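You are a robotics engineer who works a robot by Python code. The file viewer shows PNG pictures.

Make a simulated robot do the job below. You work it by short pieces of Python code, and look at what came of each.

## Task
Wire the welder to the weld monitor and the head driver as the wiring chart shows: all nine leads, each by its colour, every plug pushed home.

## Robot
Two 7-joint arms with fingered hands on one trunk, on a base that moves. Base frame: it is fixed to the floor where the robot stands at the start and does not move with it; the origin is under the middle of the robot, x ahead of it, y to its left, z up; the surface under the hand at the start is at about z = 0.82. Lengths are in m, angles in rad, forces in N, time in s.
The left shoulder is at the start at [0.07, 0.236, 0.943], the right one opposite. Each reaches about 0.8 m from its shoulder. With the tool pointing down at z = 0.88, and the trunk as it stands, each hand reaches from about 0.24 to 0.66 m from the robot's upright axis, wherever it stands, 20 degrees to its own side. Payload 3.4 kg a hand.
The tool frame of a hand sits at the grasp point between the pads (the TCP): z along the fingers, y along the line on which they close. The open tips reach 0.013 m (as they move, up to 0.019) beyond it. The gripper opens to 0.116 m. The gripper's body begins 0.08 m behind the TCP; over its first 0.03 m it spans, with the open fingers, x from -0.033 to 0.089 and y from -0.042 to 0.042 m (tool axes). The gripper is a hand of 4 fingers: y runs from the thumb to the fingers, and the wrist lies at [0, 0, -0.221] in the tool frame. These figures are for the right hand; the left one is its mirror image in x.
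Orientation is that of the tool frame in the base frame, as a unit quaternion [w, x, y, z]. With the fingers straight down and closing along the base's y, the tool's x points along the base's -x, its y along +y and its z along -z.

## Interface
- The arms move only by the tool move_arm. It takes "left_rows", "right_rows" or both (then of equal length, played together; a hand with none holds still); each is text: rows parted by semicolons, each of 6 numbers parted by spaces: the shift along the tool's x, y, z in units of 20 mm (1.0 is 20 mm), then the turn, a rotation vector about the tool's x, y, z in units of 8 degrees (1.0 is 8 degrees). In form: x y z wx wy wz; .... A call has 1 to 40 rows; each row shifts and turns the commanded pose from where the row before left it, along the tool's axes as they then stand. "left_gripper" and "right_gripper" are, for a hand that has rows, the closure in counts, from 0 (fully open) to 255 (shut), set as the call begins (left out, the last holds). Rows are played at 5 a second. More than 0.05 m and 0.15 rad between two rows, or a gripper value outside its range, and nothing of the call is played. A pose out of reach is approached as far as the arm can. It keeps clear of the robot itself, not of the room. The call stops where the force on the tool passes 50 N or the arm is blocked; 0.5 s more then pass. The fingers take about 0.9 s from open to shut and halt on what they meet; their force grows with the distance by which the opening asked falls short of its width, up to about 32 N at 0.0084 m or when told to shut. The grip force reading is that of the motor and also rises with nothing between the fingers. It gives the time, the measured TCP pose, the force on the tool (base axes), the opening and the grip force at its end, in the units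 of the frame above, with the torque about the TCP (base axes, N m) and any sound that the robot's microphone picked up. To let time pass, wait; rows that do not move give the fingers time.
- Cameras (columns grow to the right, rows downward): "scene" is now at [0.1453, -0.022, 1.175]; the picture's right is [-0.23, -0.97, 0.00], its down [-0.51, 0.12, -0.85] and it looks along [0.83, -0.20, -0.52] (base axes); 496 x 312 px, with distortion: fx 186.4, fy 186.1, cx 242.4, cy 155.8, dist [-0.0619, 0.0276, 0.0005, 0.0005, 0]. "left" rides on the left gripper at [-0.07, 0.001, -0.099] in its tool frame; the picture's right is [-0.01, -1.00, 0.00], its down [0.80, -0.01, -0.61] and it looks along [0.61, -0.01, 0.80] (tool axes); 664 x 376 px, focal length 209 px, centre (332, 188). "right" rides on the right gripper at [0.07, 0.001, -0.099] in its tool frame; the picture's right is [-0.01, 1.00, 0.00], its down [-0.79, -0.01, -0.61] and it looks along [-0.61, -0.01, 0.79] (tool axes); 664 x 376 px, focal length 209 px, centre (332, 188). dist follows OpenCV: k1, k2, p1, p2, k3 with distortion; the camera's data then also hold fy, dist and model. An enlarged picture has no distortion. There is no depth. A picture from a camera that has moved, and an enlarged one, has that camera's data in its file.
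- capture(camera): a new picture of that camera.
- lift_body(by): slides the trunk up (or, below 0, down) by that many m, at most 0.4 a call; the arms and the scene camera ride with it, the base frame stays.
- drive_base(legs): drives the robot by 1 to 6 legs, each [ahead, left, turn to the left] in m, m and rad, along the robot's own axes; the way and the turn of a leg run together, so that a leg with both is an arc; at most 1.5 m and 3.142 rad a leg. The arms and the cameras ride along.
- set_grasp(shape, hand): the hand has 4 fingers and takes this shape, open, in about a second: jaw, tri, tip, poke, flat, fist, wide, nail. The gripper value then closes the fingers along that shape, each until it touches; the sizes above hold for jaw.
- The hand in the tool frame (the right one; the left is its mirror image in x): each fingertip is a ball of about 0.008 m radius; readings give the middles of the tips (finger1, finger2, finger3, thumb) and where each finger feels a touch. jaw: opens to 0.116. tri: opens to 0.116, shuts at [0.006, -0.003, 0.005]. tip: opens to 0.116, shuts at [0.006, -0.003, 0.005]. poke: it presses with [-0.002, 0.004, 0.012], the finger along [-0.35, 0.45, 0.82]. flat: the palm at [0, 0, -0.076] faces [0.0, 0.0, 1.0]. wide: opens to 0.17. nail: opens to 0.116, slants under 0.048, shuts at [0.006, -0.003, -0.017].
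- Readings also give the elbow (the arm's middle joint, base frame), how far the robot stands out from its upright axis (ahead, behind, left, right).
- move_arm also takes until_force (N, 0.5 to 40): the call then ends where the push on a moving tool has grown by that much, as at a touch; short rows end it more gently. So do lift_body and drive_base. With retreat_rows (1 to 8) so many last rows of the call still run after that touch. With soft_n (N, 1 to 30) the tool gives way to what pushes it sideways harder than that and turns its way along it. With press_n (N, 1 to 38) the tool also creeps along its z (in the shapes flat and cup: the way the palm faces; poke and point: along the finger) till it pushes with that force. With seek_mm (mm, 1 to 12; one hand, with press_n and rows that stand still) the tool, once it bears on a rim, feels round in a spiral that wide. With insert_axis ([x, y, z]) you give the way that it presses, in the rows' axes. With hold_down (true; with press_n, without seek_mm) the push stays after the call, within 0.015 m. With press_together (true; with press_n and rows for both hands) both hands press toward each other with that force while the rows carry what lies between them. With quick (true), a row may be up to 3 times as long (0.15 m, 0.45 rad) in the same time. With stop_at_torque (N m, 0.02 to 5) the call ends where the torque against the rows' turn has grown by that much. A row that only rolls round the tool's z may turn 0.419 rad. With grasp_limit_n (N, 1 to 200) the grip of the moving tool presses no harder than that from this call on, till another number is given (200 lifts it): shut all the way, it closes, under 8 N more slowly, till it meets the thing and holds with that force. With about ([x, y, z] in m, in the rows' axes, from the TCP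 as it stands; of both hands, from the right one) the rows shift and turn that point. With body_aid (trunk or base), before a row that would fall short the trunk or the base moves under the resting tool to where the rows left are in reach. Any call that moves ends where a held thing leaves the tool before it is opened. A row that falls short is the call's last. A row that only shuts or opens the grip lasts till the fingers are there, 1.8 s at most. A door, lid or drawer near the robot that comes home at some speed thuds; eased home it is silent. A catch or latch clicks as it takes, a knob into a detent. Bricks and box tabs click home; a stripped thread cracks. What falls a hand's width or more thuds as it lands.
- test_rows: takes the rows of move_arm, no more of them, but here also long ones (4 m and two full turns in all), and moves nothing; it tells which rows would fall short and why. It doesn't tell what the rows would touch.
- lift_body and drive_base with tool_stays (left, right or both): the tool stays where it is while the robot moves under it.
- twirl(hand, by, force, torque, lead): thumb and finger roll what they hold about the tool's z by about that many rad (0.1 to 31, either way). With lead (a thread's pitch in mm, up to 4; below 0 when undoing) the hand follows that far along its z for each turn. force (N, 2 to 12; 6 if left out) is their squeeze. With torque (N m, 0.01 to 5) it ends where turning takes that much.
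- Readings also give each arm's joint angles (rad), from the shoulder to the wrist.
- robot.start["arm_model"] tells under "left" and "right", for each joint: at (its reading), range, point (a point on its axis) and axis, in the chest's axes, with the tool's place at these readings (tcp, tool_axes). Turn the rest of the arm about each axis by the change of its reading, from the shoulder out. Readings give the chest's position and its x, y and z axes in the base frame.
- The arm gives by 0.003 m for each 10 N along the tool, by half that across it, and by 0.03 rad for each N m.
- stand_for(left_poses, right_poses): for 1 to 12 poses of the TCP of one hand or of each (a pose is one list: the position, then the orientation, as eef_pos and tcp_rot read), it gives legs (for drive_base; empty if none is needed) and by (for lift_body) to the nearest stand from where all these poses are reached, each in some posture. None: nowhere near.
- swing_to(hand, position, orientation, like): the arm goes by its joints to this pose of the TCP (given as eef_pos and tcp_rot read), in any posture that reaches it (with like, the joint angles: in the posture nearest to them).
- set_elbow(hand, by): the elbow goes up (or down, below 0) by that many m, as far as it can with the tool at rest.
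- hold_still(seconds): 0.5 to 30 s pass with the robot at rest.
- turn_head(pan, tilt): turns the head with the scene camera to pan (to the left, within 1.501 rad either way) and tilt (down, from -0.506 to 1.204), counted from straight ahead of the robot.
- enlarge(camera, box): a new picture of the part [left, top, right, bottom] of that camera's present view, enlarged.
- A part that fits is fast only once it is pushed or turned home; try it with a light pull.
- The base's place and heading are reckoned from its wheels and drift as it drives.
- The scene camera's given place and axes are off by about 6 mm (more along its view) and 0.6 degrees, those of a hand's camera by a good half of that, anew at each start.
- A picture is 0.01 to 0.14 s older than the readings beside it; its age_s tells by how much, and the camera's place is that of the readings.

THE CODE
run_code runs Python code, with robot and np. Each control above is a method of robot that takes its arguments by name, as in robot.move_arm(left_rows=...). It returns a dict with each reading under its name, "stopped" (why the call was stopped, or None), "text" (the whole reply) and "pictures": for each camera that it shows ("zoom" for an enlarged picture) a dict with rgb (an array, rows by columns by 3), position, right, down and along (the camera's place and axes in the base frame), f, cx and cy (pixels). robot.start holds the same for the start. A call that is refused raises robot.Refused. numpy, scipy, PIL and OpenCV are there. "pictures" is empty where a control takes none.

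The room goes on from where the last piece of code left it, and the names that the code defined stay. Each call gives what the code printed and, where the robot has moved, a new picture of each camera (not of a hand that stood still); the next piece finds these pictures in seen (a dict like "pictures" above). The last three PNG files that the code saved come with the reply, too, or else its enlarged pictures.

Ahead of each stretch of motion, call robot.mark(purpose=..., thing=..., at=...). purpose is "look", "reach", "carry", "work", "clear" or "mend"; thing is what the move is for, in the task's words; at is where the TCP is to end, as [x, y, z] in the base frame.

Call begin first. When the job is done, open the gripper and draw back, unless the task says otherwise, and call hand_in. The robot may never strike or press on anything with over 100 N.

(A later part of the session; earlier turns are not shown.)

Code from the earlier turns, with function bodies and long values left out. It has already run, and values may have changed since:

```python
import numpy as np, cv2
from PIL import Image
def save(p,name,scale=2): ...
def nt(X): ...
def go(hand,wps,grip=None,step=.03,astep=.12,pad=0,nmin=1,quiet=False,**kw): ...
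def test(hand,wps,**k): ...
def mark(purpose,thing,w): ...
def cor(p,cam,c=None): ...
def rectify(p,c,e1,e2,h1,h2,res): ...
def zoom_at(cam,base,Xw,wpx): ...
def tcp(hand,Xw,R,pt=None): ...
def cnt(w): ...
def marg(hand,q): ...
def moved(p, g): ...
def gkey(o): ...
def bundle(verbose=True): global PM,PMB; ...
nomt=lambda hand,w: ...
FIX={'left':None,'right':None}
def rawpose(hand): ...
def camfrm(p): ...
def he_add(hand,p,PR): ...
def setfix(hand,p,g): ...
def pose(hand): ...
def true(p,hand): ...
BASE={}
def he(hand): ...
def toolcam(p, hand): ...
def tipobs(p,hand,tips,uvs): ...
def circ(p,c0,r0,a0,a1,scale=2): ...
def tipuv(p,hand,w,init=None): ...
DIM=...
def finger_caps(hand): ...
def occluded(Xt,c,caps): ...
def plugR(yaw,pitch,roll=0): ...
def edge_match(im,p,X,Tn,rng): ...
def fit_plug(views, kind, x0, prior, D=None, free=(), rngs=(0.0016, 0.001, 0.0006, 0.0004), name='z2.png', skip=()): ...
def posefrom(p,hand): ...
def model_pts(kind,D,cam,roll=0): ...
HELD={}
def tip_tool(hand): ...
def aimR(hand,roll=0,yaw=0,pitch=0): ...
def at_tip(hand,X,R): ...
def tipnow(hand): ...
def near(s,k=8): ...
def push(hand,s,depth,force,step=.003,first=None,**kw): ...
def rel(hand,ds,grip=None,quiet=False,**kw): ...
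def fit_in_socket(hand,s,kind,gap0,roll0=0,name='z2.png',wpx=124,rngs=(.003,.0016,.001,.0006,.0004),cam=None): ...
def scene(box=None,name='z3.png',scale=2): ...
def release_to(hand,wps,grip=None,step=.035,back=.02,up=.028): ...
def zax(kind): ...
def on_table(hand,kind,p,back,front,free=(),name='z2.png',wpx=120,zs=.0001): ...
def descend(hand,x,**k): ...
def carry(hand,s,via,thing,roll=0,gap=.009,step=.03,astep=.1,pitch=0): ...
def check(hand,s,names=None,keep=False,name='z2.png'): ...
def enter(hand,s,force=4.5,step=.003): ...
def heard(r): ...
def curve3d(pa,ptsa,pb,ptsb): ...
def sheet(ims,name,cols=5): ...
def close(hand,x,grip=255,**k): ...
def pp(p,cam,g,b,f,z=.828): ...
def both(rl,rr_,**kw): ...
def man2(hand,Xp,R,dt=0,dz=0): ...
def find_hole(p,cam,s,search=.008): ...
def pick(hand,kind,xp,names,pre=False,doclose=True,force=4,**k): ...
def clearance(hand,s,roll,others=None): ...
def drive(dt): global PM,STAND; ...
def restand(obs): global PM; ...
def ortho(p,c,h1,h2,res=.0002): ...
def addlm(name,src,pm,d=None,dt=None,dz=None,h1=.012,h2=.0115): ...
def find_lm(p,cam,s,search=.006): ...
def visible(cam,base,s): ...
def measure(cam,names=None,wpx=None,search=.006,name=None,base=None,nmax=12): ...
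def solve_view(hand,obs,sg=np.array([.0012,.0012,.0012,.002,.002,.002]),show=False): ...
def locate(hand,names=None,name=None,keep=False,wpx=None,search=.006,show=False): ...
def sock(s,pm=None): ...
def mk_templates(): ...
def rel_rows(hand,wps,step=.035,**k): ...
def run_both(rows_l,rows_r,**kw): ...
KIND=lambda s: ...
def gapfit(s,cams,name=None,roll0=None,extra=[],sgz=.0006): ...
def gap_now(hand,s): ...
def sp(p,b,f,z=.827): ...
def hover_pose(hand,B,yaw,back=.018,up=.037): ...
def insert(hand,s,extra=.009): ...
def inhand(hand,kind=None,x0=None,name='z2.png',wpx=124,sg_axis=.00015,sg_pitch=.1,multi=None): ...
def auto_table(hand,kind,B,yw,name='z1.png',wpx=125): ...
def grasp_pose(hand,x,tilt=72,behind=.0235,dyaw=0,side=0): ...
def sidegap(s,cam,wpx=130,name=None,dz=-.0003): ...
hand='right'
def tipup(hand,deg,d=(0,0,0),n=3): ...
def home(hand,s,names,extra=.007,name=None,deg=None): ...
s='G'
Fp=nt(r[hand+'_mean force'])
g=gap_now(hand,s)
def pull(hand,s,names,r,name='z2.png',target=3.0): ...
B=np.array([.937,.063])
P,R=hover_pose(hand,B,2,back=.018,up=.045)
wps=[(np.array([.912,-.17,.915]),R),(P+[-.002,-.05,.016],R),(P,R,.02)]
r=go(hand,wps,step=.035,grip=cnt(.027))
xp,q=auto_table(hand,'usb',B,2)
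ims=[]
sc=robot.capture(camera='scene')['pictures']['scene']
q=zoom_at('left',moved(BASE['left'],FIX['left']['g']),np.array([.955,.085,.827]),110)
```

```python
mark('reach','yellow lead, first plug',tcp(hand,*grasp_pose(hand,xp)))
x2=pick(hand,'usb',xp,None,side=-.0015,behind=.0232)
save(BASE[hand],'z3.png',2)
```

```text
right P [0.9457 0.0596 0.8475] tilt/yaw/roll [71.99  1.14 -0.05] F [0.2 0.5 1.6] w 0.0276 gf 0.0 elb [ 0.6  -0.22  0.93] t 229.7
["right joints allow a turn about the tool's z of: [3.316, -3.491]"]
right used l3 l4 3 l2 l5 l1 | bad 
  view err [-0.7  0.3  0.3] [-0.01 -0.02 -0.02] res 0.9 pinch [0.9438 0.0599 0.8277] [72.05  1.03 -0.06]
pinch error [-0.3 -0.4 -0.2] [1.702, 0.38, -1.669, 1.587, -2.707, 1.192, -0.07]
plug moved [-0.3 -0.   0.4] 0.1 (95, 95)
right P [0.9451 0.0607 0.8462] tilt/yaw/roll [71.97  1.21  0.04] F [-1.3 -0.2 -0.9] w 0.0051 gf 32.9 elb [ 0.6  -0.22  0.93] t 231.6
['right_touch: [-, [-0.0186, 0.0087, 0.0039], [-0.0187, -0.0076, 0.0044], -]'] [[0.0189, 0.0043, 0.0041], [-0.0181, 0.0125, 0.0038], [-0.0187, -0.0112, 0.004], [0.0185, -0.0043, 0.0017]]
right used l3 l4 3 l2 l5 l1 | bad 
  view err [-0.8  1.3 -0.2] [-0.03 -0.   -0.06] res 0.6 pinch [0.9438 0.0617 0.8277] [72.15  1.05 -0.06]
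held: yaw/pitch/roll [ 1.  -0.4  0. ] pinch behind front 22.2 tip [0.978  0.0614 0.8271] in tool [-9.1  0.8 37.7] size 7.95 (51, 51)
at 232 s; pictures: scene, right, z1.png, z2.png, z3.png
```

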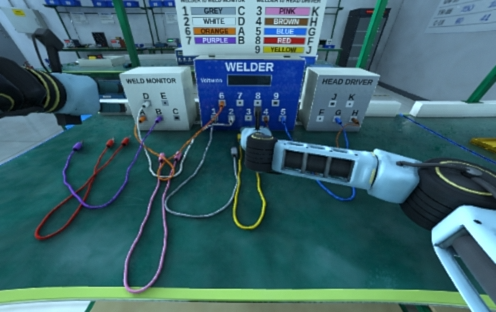

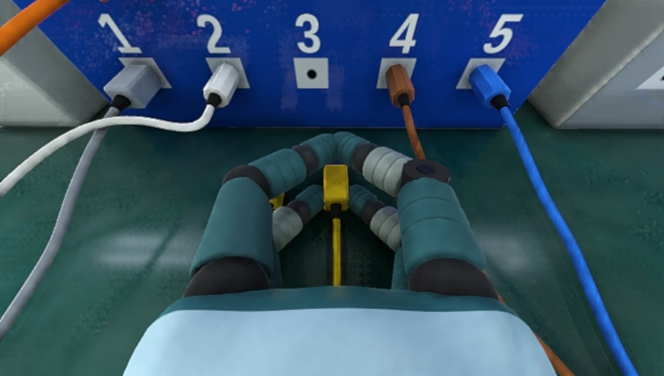

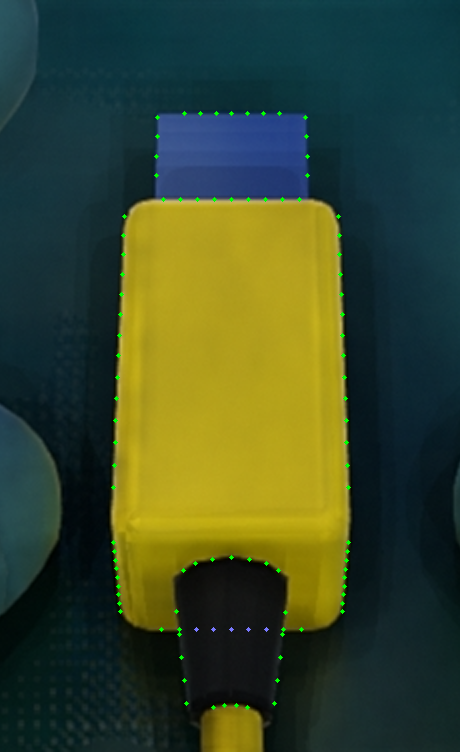

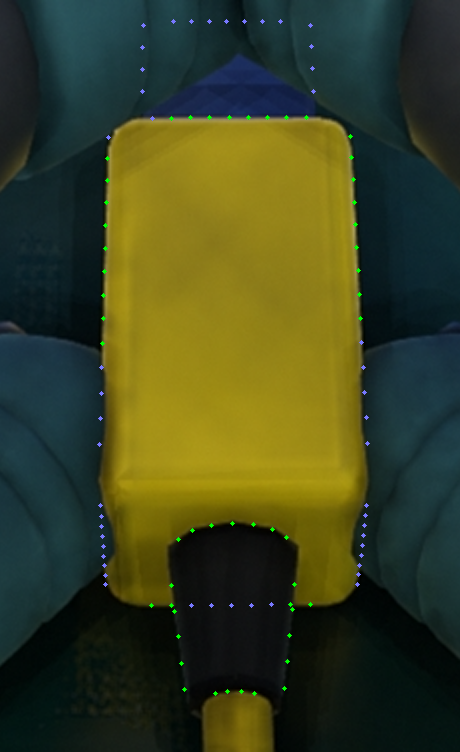

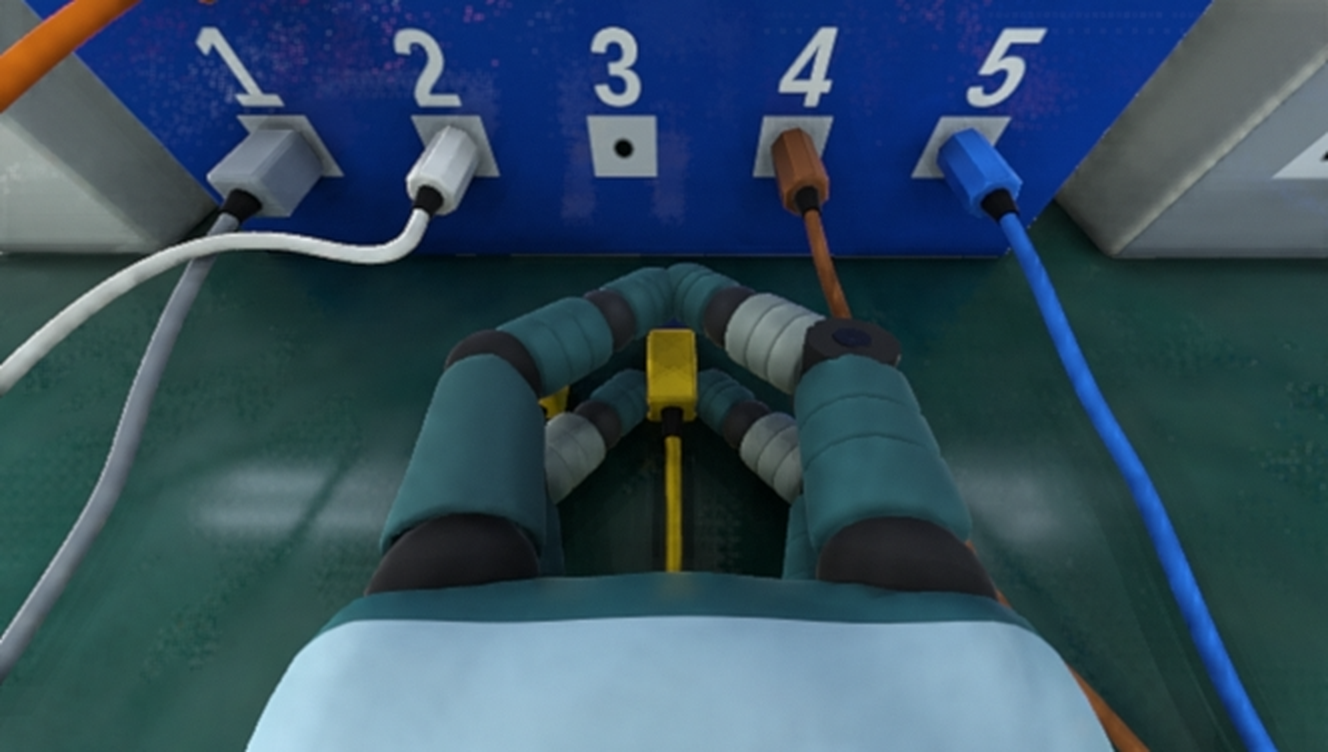

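```python
s='J';print(clearance(hand,s,0));t0=tipnow(hand);S=sock(s)
r=carry(hand,s,[t0+[0,0,.025],[.978,.035,.905],[.982,-.06,.935],[.99,-.175,.932],S+[-.024,0,.002]],'yellow lead to socket J')
check(hand,s,keep=True);save(BASE[hand],'z3.png',2)
```

```text
{'G': np.float64(41.7)}
15 rows: every row is in reach
right fingertips at the last pose, as now bent (base frame): [[0.877, -0.508, 0.96], [0.864, -0.513, 0.924], [0.871, -0.489, 0.924], [0.878, -0.499, 0.96]]
right P [ 0.9838 -0.2061  0.9434] tilt/yaw/roll [72.31  0.25 -0.06] F [-0.5 -0.4 -0.5] w 0.0052 gf 31.7 elb [ 0.51 -0.36  0.94] t 235.8
['right_touch: [-, [-0.0195, 0.0094, 0.0036], [-0.0183, -0.0067, 0.0038], -]', "right joints allow a turn about the tool's z of: [4.363, -2.793]"]
[1.831, 0.963, -1.573, 1.55, -2.297, 0.794, -0.67]
right used H2 H1 H3 H4 lK l9 l5 9 l4 l3 3 | bad 
  view err [-1.3  0.6 -0.8] [-0.09 -0.14 -0.21] res 1.5 pinch [ 0.9808 -0.2047  0.9236] [72.58  0.09 -0.12]
held: yaw/pitch/roll [-0.2  0.8  0. ] pinch behind front 22.3 tip [ 1.0151 -0.2056  0.9237] in tool [-8.6  1.  37.7] size 7.86 (50, 52)
tip - socket [-7.9  0.2 -1. ]
at 236 s; pictures: scene, right, z2.png, z3.png
```

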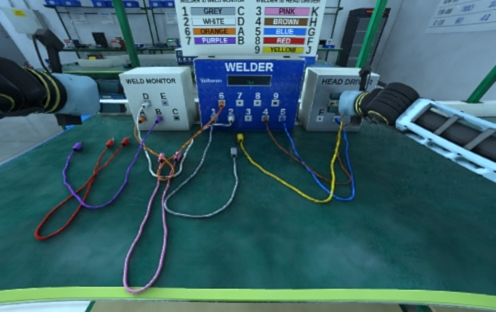

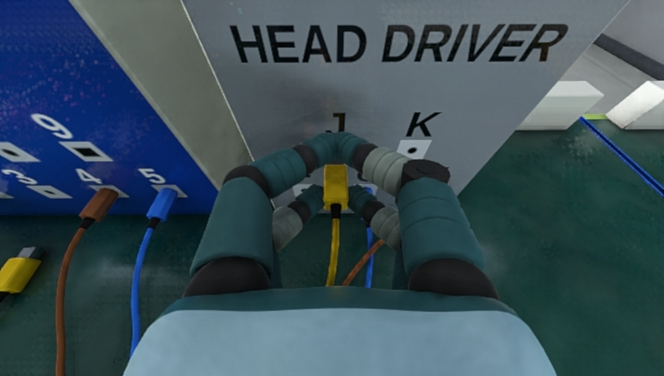

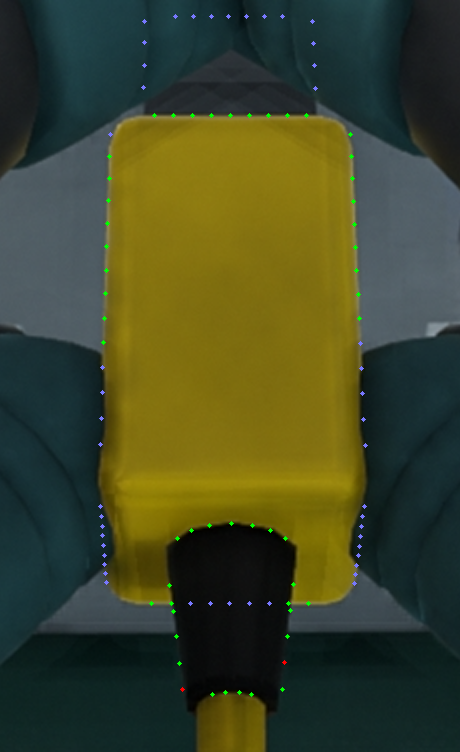

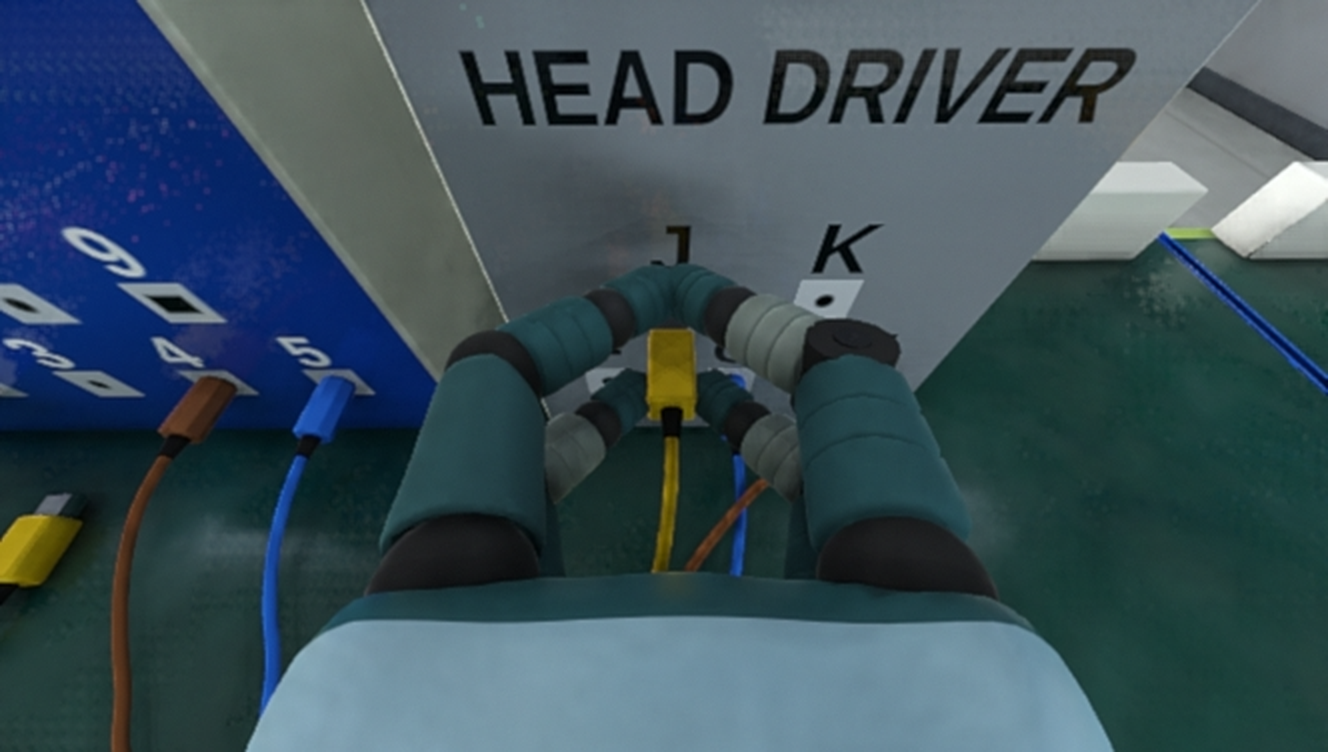

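```python
ok=insert(hand,s);print(ok);Zs=scene([200,110,320,200],'z3.png')
```

```text
right P [ 0.9951 -0.2055  0.9433] tilt/yaw/roll [72.31  0.25 -0.06] F [ 3.9 -1.   0.4] w 0.0052 gf 32.2 elb [ 0.52 -0.35  0.95] t 237.8
STOPPED stopped in row 7 (right hand): the force on the tool changed by as much as was asked; the commanded pose now lies on the row's line, as far along as the tool got
['right_touch: [-, [-0.0194, 0.0094, 0.0037], [-0.0196, -0.0059, 0.0042], -]', "right joints allow a turn about the tool's z of: [4.363, -2.793]", "stopped in row 7 (right hand): the force on the tool changed by as much as was asked; the commanded pose now lies on the row's line, as far along as the tool got"]
depth by reading 3.4 of 12.0
right used H2 H1 H3 H4 lK l9 l5 9 l4 3 | bad 
  view err [-1.8  1.  -1. ] [-0.08 -0.15 -0.16] res 1.4 pinch [ 0.9942 -0.2045  0.9236] [72.59  0.06 -0.12]
held: yaw/pitch/roll [-0.5  1.8  0.4] pinch behind front 22.5 tip [ 1.0287 -0.2055  0.9243] in tool [-8.   1.1 37.7] size 7.91 (51, 51)
tip - socket [ 5.7  0.3 -0.4]
right P [ 1.0024 -0.2056  0.9441] tilt/yaw/roll [73.23  0.36 -0.15] F [-16.3  -0.6  -0.1] w 0.0053 gf 31.7 elb [ 0.53 -0.34  0.94] t 239.7
tip clearance 4.0, tilt up 1.7 ['heard: snap'] mean F [-15.8  -0.7   0.3] torque [-0.02  0.29  0.  ]
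right used H2 H1 H3 l5 9 l4 3 | bad H4 J
  view err [-2.8  0.2 -0.6] [-0.08 -0.11 -0.18] res 0.9 pinch [ 1.0015 -0.2048  0.9243] [73.56  0.06 -0.16]
held: yaw/pitch/roll [0.3 0.3 0.2] pinch behind front 21.2 tip [ 1.0347 -0.2055  0.9242] in tool [-9.8  0.7 36.9] size 7.91 (51, 52)
tip - socket [11.7  0.3 -0.5]
gap under load 0.09
pull F [ 0.9 -1.4  1.1] []
right used H2 H1 H3 H4 l9 l5 9 l4 3 | bad J
  view err [-2.  -0.1 -0.9] [-0.04 -0.11 -0.17] res 1.4 pinch [ 1.0003 -0.2047  0.924 ] [73.97  0.08 -0.22]
held: yaw/pitch/roll [0.1 1.2 0.2] pinch behind front 22.3 tip [ 1.0346 -0.2055  0.9243] in tool [-9.2  0.8 37.9] size 7.92 (52, 52)
depth after pull [11.6  0.3 -0.4] gap 0.93
True
at 241 s; pictures: scene, right, z1.png, z2.png, z3.png
```

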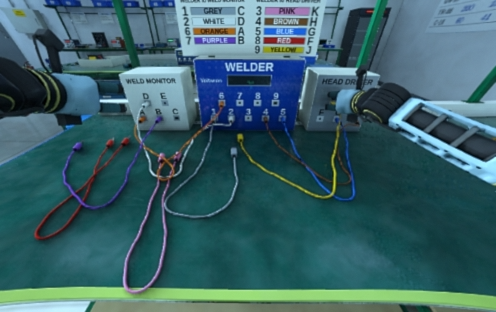

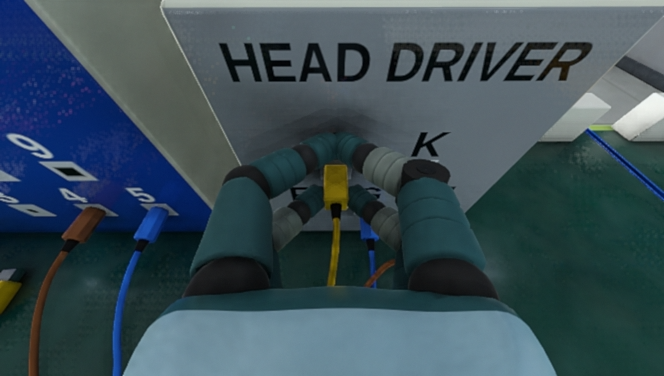

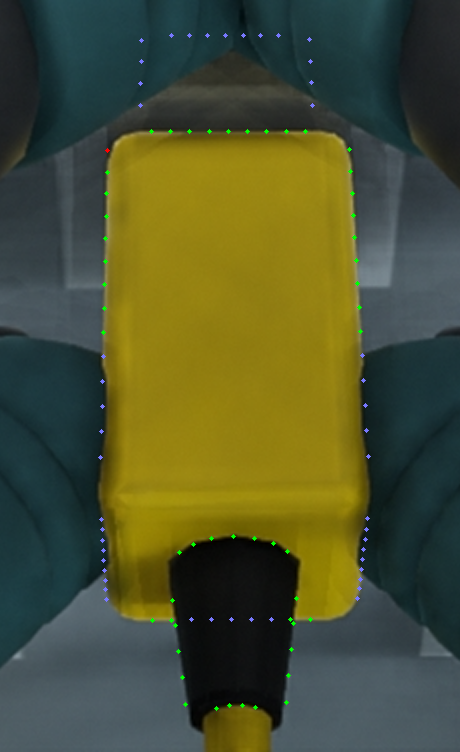

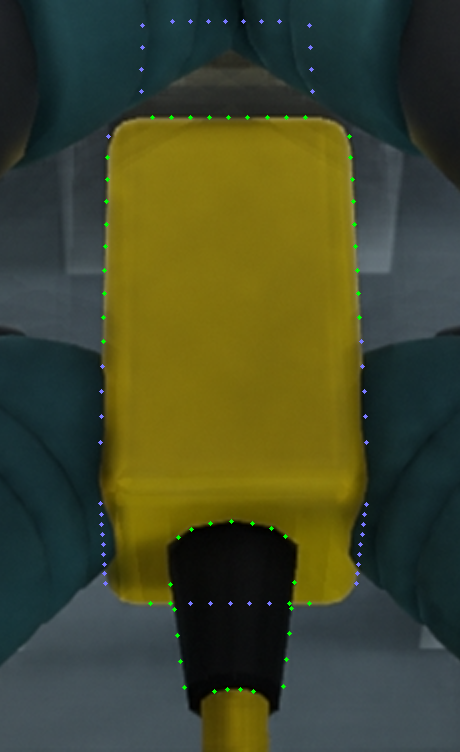

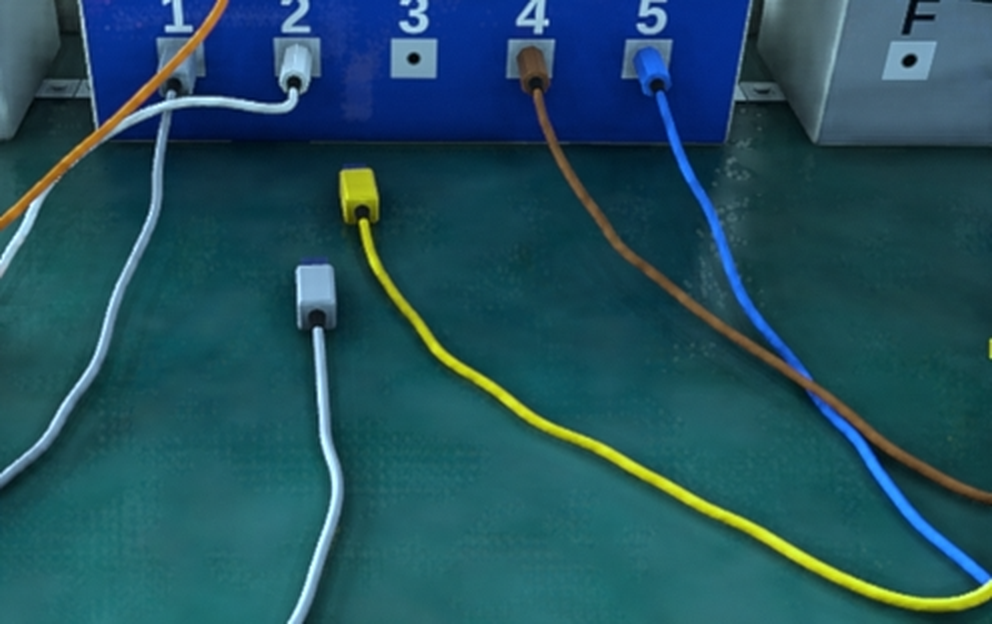

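```python
B,yw=sp(cor(Zs,'scene'),(361,212),(356,180));print(B,yw)
P,R=hover_pose(hand,B,4,back=.018,up=.045)
mark('reach','yellow lead, second plug',P)
r=release_to(hand,[(np.array([.945,-.11,.975]),R),(P+[.002,-.05,.03],R),(P,R,.02)],grip=cnt(.027))
locate(hand)
xp,q=auto_table(hand,'usb',B,4)
save(BASE[hand],'z2.png',2)
sheet([i for i in [sidegap(k,hand) for k in '126'] if i is not None],'z3.png')
```

```text
[0.9376 0.1045 0.827 ] 5.785645676278294
right P [0.9176 0.1024 0.894 ] tilt/yaw/roll [71.96  4.44 -0.03] F [ 0.6  0.2 -0.2] w 0.0271 gf 0.1 elb [ 0.6  -0.2   0.95] t 245.0
["right joints allow a turn about the tool's z of: [3.316, -3.491]"]
[1.784, 0.311, -1.611, 1.607, -2.604, 1.251, -0.126]
right used 7 8 l3 l2 3 l4 9 l5 lC E F lB | bad l1 C
  view err [-1.2  1.7 -0.4] [ 0.03 -0.07 -0.18] res 1.9 pinch [0.9163 0.1031 0.8743] [72.11  4.31 -0.13]
plug front [0.9668 0.1078 0.8269] yaw/pitch/roll [ 6.7  0.  -0.2] (95, 95)
1 right gap 0.94 off [-0.1 -0.1] y/p/r [1.2 1.2 0.5] size 7.20 (60, 83)
2 right gap -0.45 off [0. 0.] y/p/r [ 0.6 -0.4 -3.1] size 7.56 (69, 71)
6 right gap 0.53 off [-0.  0.] y/p/r [ 2.4  0.2 -0.5] size 7.55 (90, 97)
at 245 s; pictures: scene, right, z1.png, z2.png, z3.png
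```

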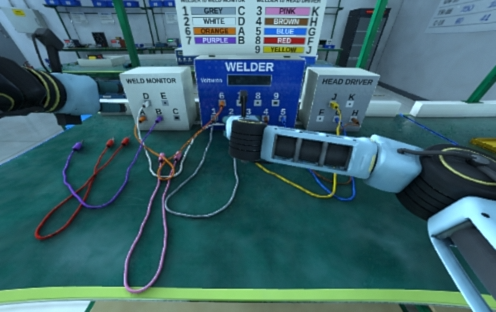

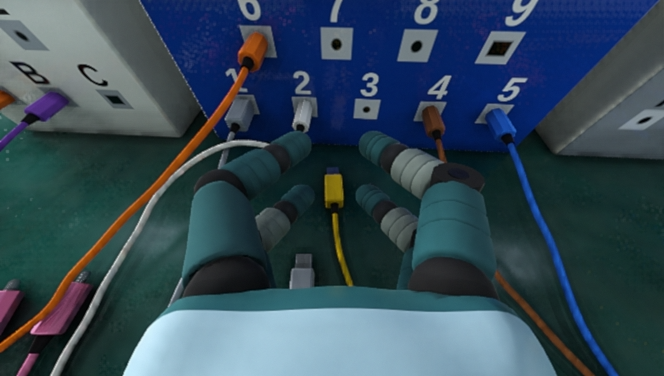

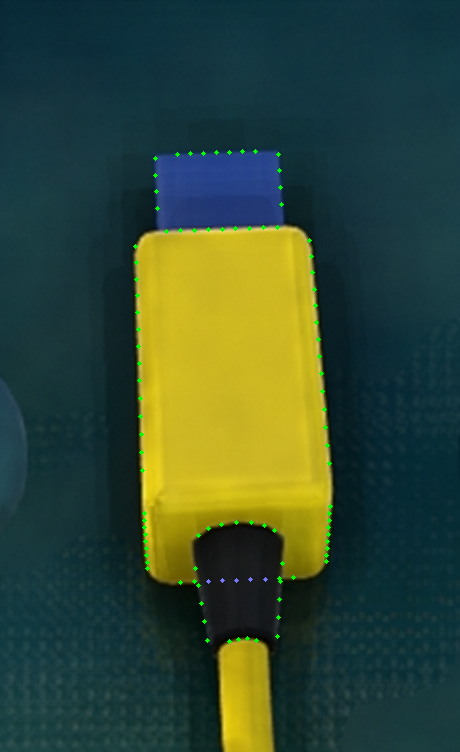

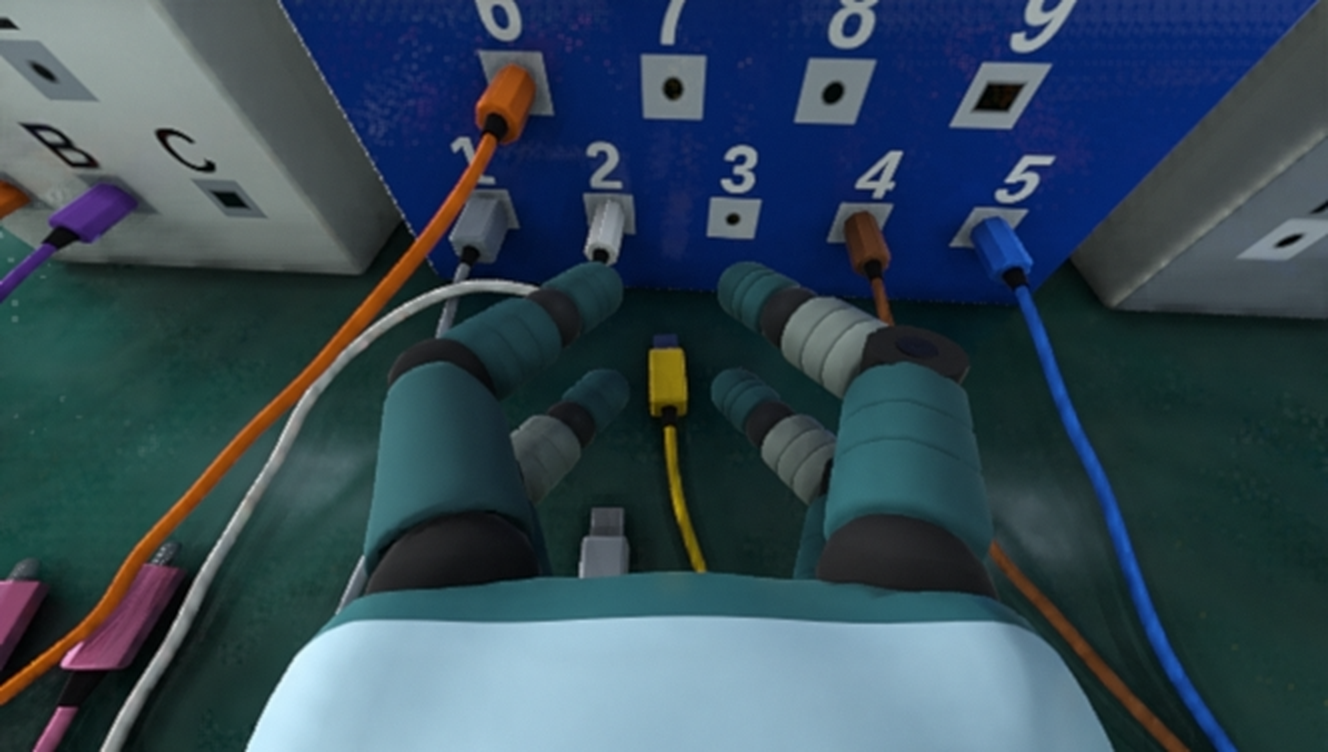

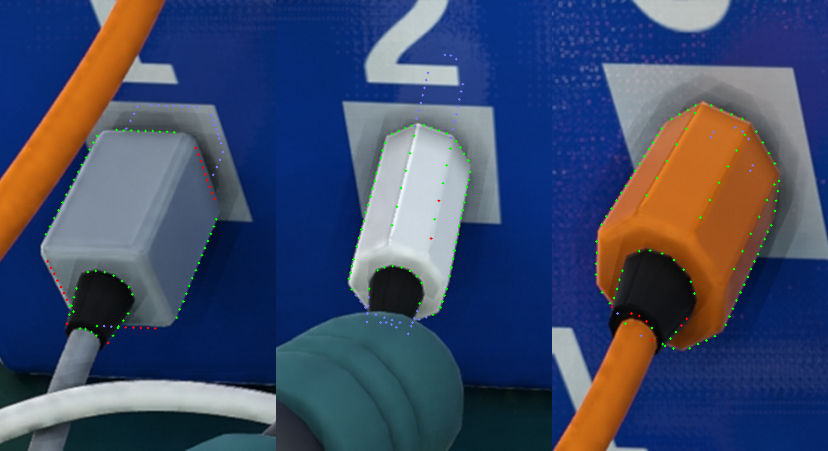

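```python
mark('reach','yellow lead, second plug',tcp(hand,*grasp_pose(hand,xp)))
HELD.pop(hand,None);x2=pick(hand,'usb',xp,None,behind=.0232)
save(BASE[hand],'z3.png',2)
```

```text
right P [0.945  0.1025 0.8468] tilt/yaw/roll [71.58  6.48  0.17] F [ 0.1 -0.3 -0.6] w 0.0271 gf 0.0 elb [ 0.6  -0.2   0.93] t 247.8
["right joints allow a turn about the tool's z of: [3.316, -3.665]"]
right used l3 l2 3 l4 l1 l5 C | bad 
  view err [-2.1  0.4  0.3] [-0.06 -0.03 -0.19] res 0.6 pinch [0.9436 0.104  0.828 ] [71.71  6.43  0.07]
pinch error [-0.1 -1.1 -0. ] [1.696, 0.298, -1.658, 1.517, -2.686, 1.117, -0.106]
plug moved [-0.2 -0.   0.4] 0.1 (95, 95)
right P [0.9449 0.1047 0.8467] tilt/yaw/roll [71.58  6.48  0.17] F [ 0.5 -0.3 -0.1] w 0.0049 gf 32.2 elb [ 0.6  -0.19  0.93] t 250.3
['right_touch: [-, [-0.0189, 0.0078, 0.0037], [-0.0186, -0.0077, 0.0048], -]'] [[0.0197, 0.0053, 0.0035], [-0.0188, 0.0129, 0.0034], [-0.0186, -0.012, 0.0041], [0.0193, -0.0042, 0.0021]]
right used l3 l2 3 l4 l1 l5 C | bad 
  view err [-0.7  1.   0.4] [-0.07 -0.04 -0.13] res 0.6 pinch [0.9437 0.1056 0.8278] [71.75  6.45  0.07]
held: yaw/pitch/roll [ 7.6 -0.1  0.3] pinch behind front 22.4 tip [0.9778 0.1098 0.8273] in tool [-8.7 -0.3 37.8] size 7.97 (51, 51)
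at 250 s; pictures: scene, right, z1.png, z2.png, z3.png
```

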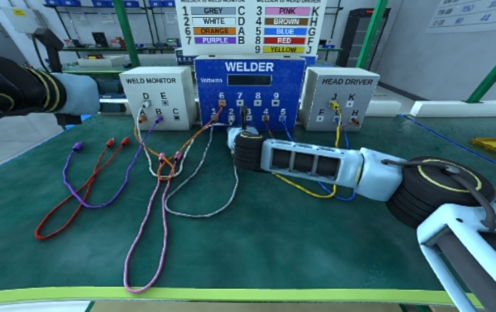

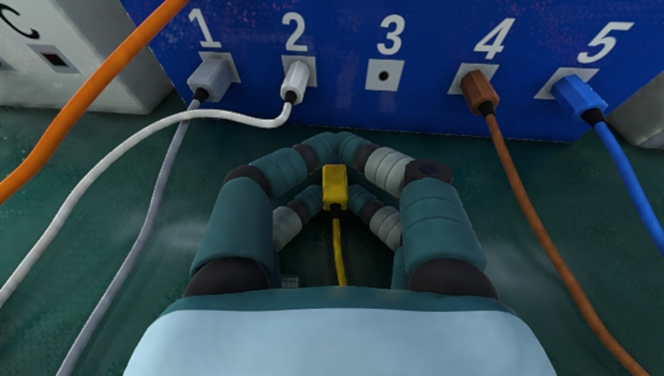

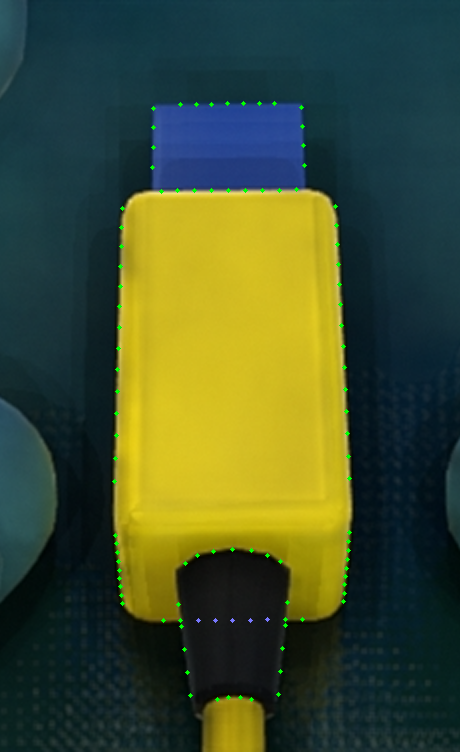

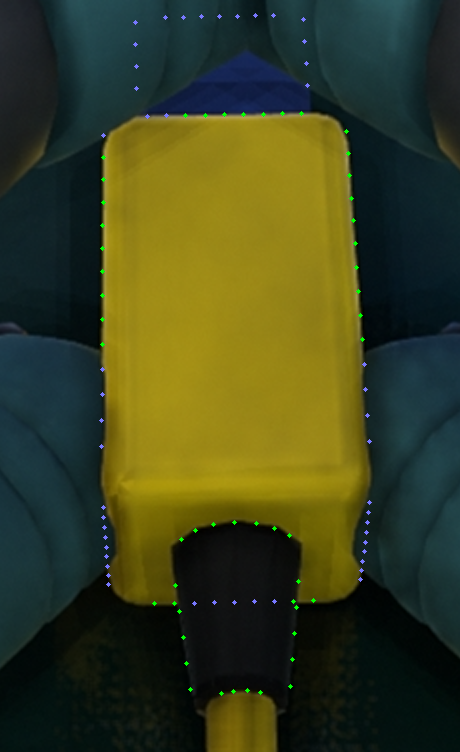

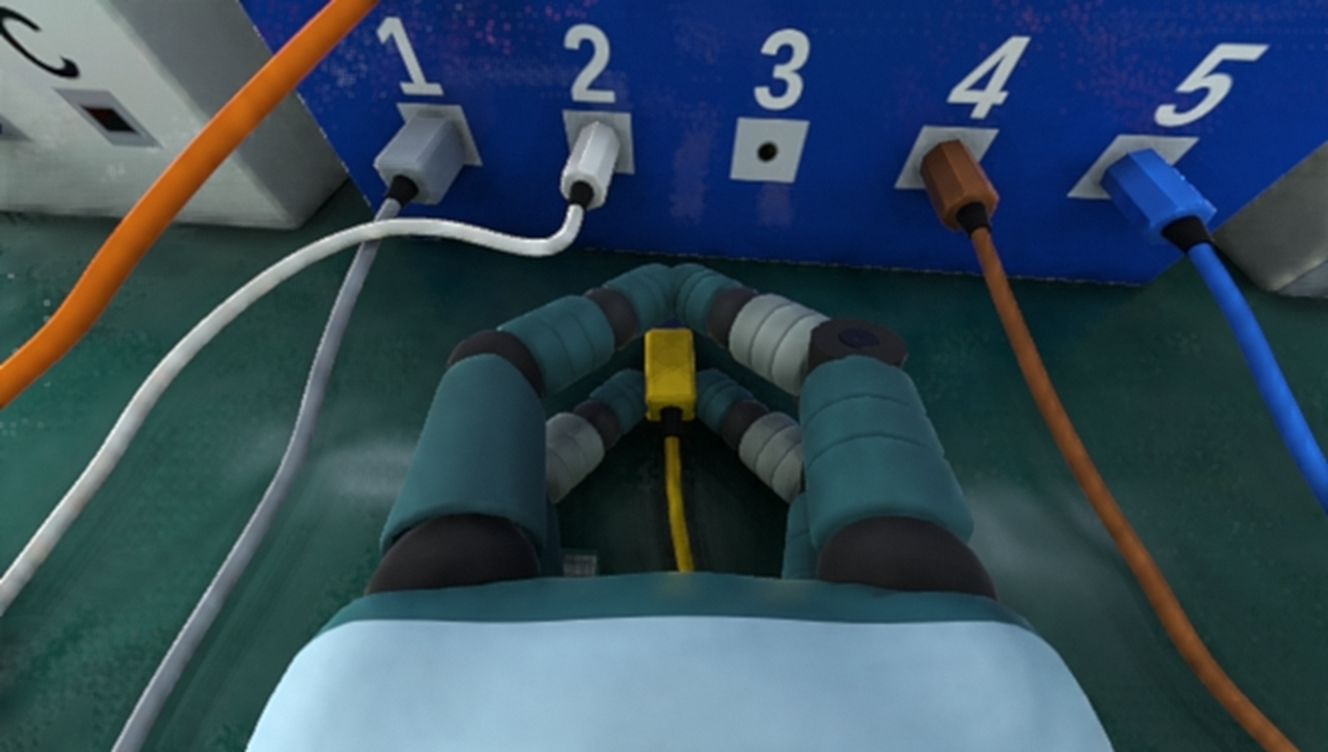

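```python
s='9';print(clearance(hand,s,0));t0=tipnow(hand);S=sock(s)
r=carry(hand,s,[t0+[0,-.005,.025],[.980,.075,.895],[.988,.015,.925],S+[-.024,0,.002]],'yellow lead to socket 9')
check(hand,s,keep=True);save(BASE[hand],'z3.png',2)
```

```text
{'4': np.float64(41.6), '5': np.float64(41.8)}
9 rows: every row is in reach
right fingertips at the last pose, as now bent (base frame): [[0.934, -0.323, 0.961], [0.921, -0.327, 0.924], [0.929, -0.303, 0.924], [0.936, -0.314, 0.961]]
right P [ 0.9809 -0.0111  0.9443] tilt/yaw/roll [72.12 -0.43 -0.03] F [-0.1 -0.3  0.5] w 0.0049 gf 32.4 elb [ 0.58 -0.25  0.97] t 252.6
['right_touch: [-, [-0.0193, 0.0082, 0.0038], [-0.0191, -0.0081, 0.0046], -]', "right joints allow a turn about the tool's z of: [3.665, -3.142]"]
[1.834, 0.494, -1.578, 1.47, -2.489, 1.094, -0.335]
right used Q2 l8 l7 7 Q1 l6 l2 lJ lF F | bad l1 lG
  view err [-0.6  1.3 -0.3] [-0.09 -0.02 -0.11] res 0.8 pinch [ 0.9785 -0.0108  0.924 ] [72.27 -0.5  -0.11]
held: yaw/pitch/roll [0.6 0.7 0.2] pinch behind front 22.4 tip [ 1.0129 -0.0108  0.924 ] in tool [-8.5 -0.3 37.8] size 7.97 (50, 51)
tip - socket [-8.7  0.  -0.8]
at 253 s; pictures: scene, right, z2.png, z3.png
```

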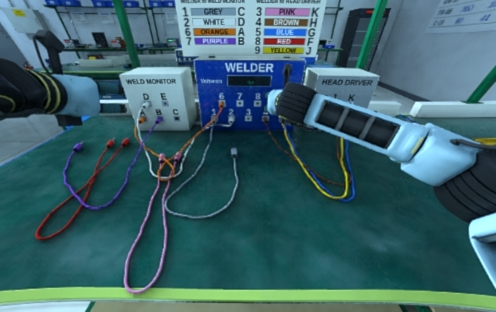

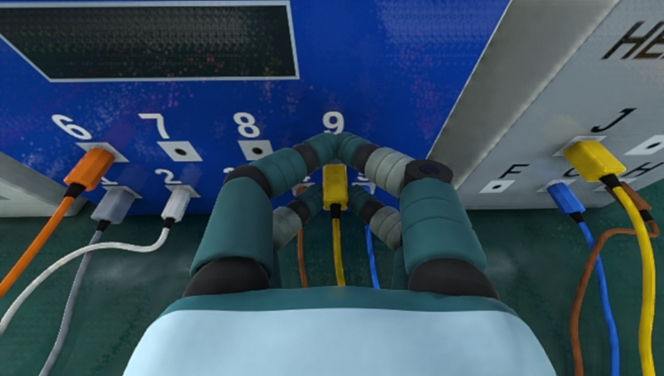

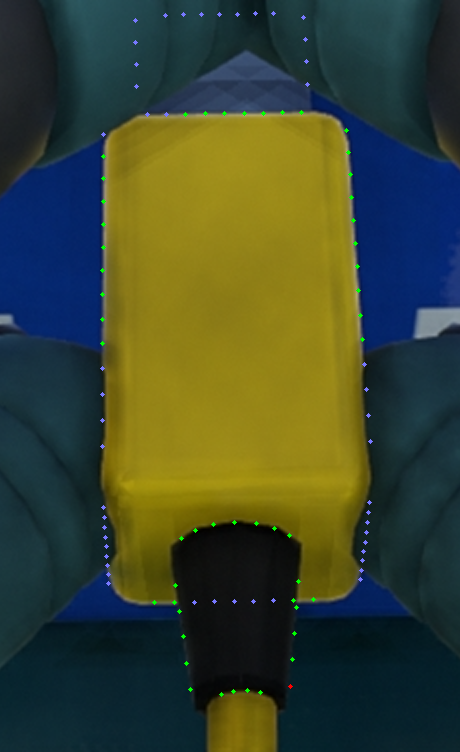

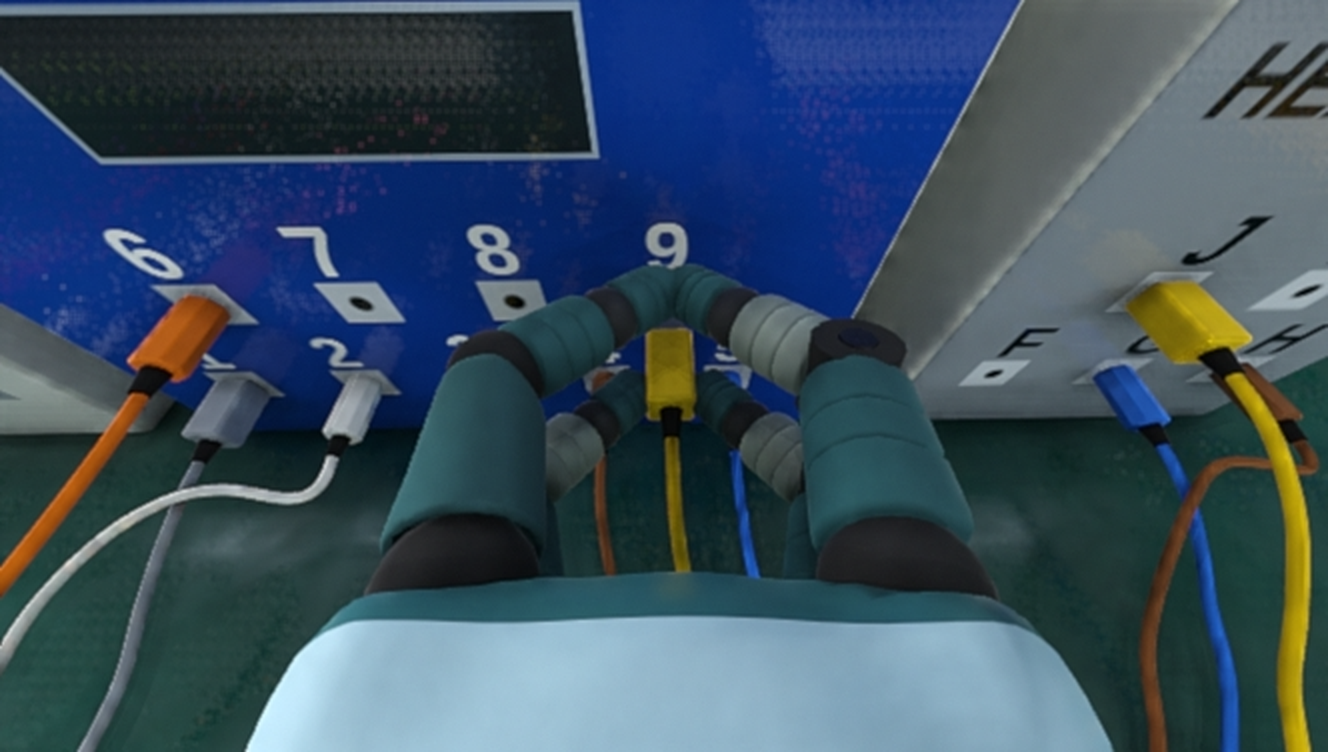

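```python
ok=insert(hand,s);print(ok)
sheet([i for i in [sidegap(k,hand) for k in 'JG61'] if i is not None],'z1.png')
Zs=scene([125,125,215,205],'z3.png',3)
```

```text
right P [ 0.9957 -0.0117  0.9439] tilt/yaw/roll [71.87 -0.44 -0.07] F [ 0.7 -0.4 -0.6] w 0.0049 gf 32.1 elb [ 0.59 -0.24  0.96] t 254.8
STOPPED stopped in row 8 (right hand): the force on the tool changed by as much as was asked; the commanded pose now lies on the row's line, as far along as the tool got
['right_touch: [-, [-0.0193, 0.0084, 0.004], [-0.0196, -0.0082, 0.0043], -]', "right joints allow a turn about the tool's z of: [3.665, -3.142]", "stopped in row 8 (right hand): the force on the tool changed by as much as was asked; the commanded pose now lies on the row's line, as far along as the tool got"]
depth by reading 6.1 of 12.0
right used Q2 l7 7 l6 l2 lJ lF F | bad l1 lG
  view err [-1.1  1.4 -1.1] [-0.1  -0.07 -0.15] res 0.7 pinch [ 0.9937 -0.0107  0.9245] [72.13 -0.55 -0.13]
held: yaw/pitch/roll [0.5 0.3 0. ] pinch behind front 22.4 tip [ 1.0281 -0.0108  0.9242] in tool [-8.7 -0.2 37.8] size 7.95 (51, 51)
tip - socket [ 6.5  0.  -0.6]
right P [ 1.0017 -0.0109  0.9439] tilt/yaw/roll [73.14 -0.22 -0.17] F [-19.1  -0.6  -0.1] w 0.0054 gf 32.0 elb [ 0.59 -0.24  0.96] t 256.5
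tip clearance 4.0, tilt up 1.6 ['heard: snap'] mean F [-18.6  -0.2  -0.6] torque [ 0.04  0.39 -0.04]
right used Q2 l7 7 l6 l2 lF F | bad 9 l1 lG
  view err [-0.5  0.3 -0.4] [-0.09 -0.04 -0.13] res 0.8 pinch [ 1.0007 -0.0107  0.9245] [73.25 -0.35 -0.18]
held: yaw/pitch/roll [ 0.6  0.1 -0.2] pinch behind front 21.1 tip [ 1.0338 -0.0108  0.9241] in tool [-9.8 -0.  36.8] size 7.94 (52, 53)
tip - socket [12.1  0.  -0.7]
gap under load -0.21
pull F [2.2 0.6 1.2] []
right used Q2 l7 7 l6 l2 lF F | bad 9 l1 lG
  view err [-1.5  0.5  0.5] [-0.08 -0.   -0.09] res 0.6 pinch [ 0.9993 -0.0108  0.9242] [73.88 -0.43 -0.14]
held: yaw/pitch/roll [0.7 0.6 0. ] pinch behind front 22.4 tip [ 1.0337 -0.0108  0.9242] in tool [-9.5 -0.3 38.1] size 7.94 (52, 52)
depth after pull [12.1  0.1 -0.6] gap 0.62
True
J right gap -0.41 off [-0.   0.1] y/p/r [1.1 1.  8.9] size 7.86 (65, 80)
G right gap 0.19 off [-0.  0.] y/p/r [-1.7  0.6  0. ] size 7.49 (90, 93)
6 right gap 1.01 off [-0.   0.1] y/p/r [ 3.  -0.2 -0.5] size 7.53 (86, 90)
1 right gap 0.47 off [ 0.  -0.1] y/p/r [-0.9  3.1 -1.2] size 6.97 (59, 79)
at 257 s; pictures: scene, right, z2.png, z3.png
```

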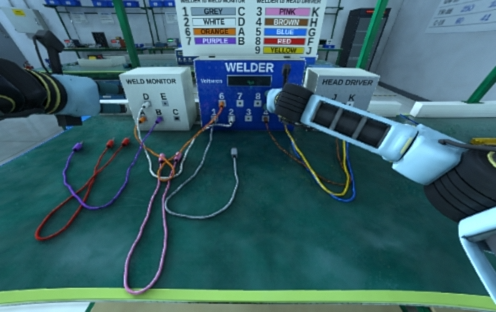

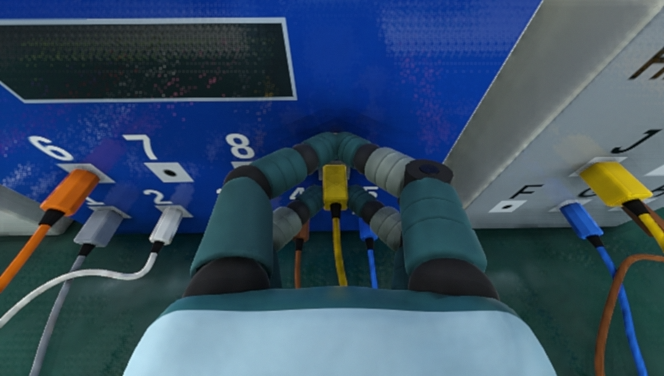

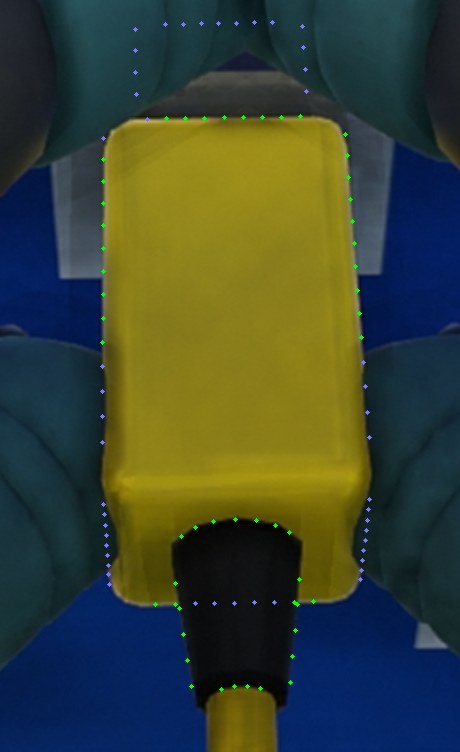

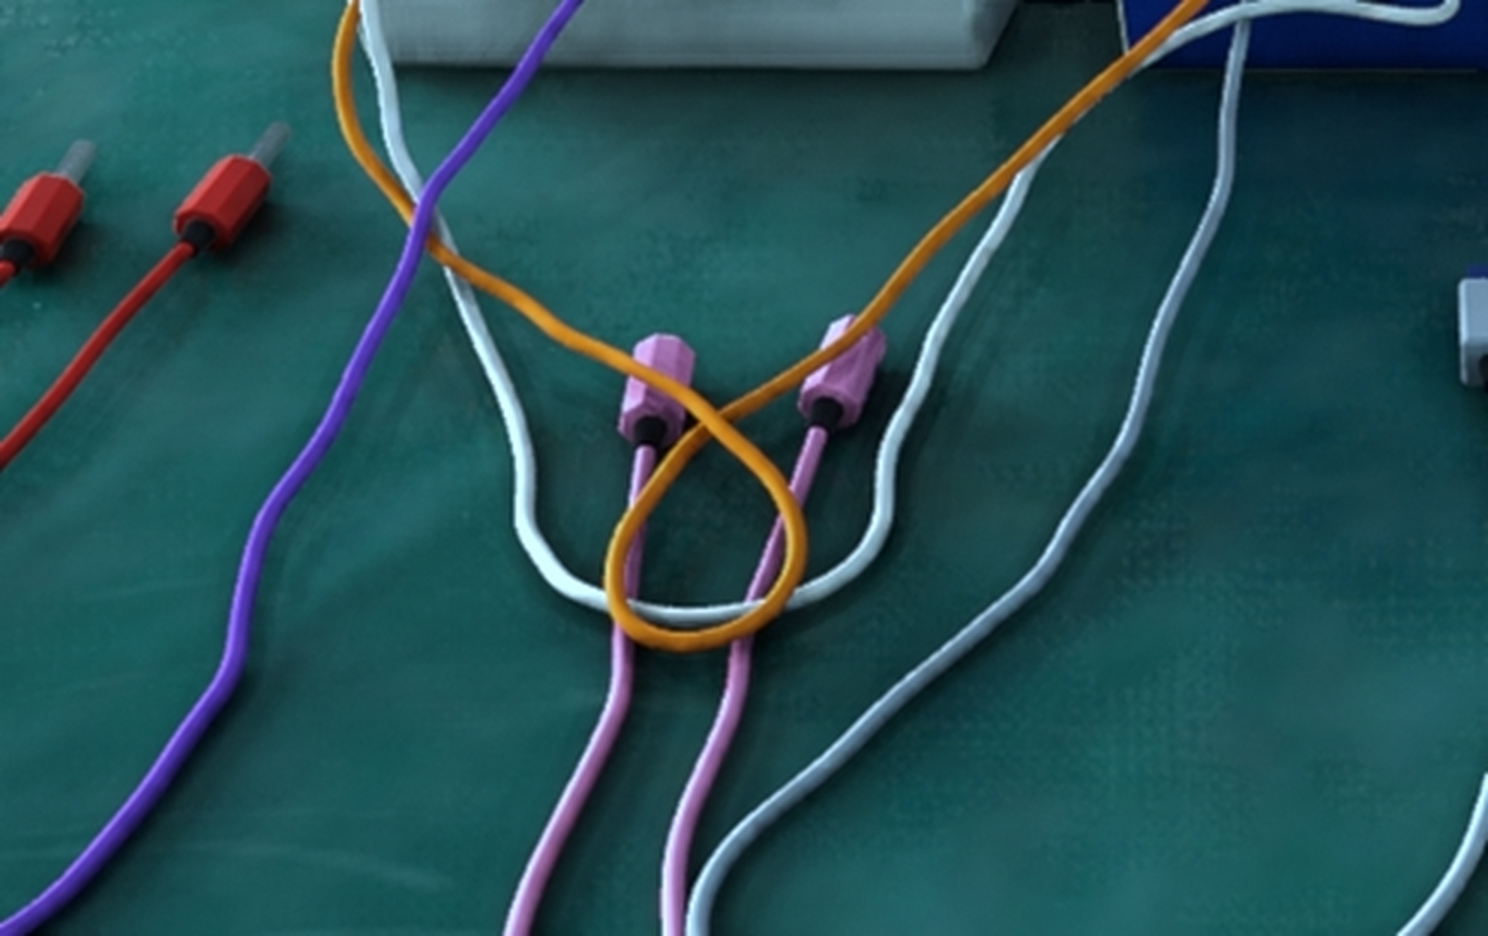

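```python
Za=cor(scene([105,135,255,300],'z1.png',3),'scene')
locate('left');save(BASE['left'],'z2.png',2)
def topview(p,n0,n1,t0,t1,z=.823,res=.0004):
    im=rectify(p,np.array([(n0+n1)/2,(t0+t1)/2,z]),(0,-1,0),(-1,0,0),(t1-t0)/2,(n1-n0)/2,res).copy()
    for n in np.arange(np.ceil(n0/.05)*.05,n1,.05):
        v=int((n1-n)/res);cv2.line(im,(0,v),(im.shape[1],v),(200,200,200),1);cv2.putText(im,'%.2f'%n,(2,v-3),0,.45,(255,255,255),1)
    for t_ in np.arange(np.ceil(t0/.05)*.05,t1,.05):
        u=int((t1-t_)/res);cv2.line(im,(u,0),(u,im.shape[0]),(200,200,200),1);cv2.putText(im,'%.2f'%t_,(u+2,12),0,.45,(255,255,255),1)
    return im
Image.fromarray(topview(Za,.46,.93,.03,.45)).save('z3.png')
```

```text
left used M3 M4 M2 M5 M1 lE lD E V1 lB lC lA | bad 
  view err [0.7 0.2 0.7] [ 0.06  0.   -0.14] res 1.4 pinch [0.8006 0.3897 0.9875] [67.83  0.59  0.14]
at 257 s; pictures: z1.png, z2.png, z3.png
```

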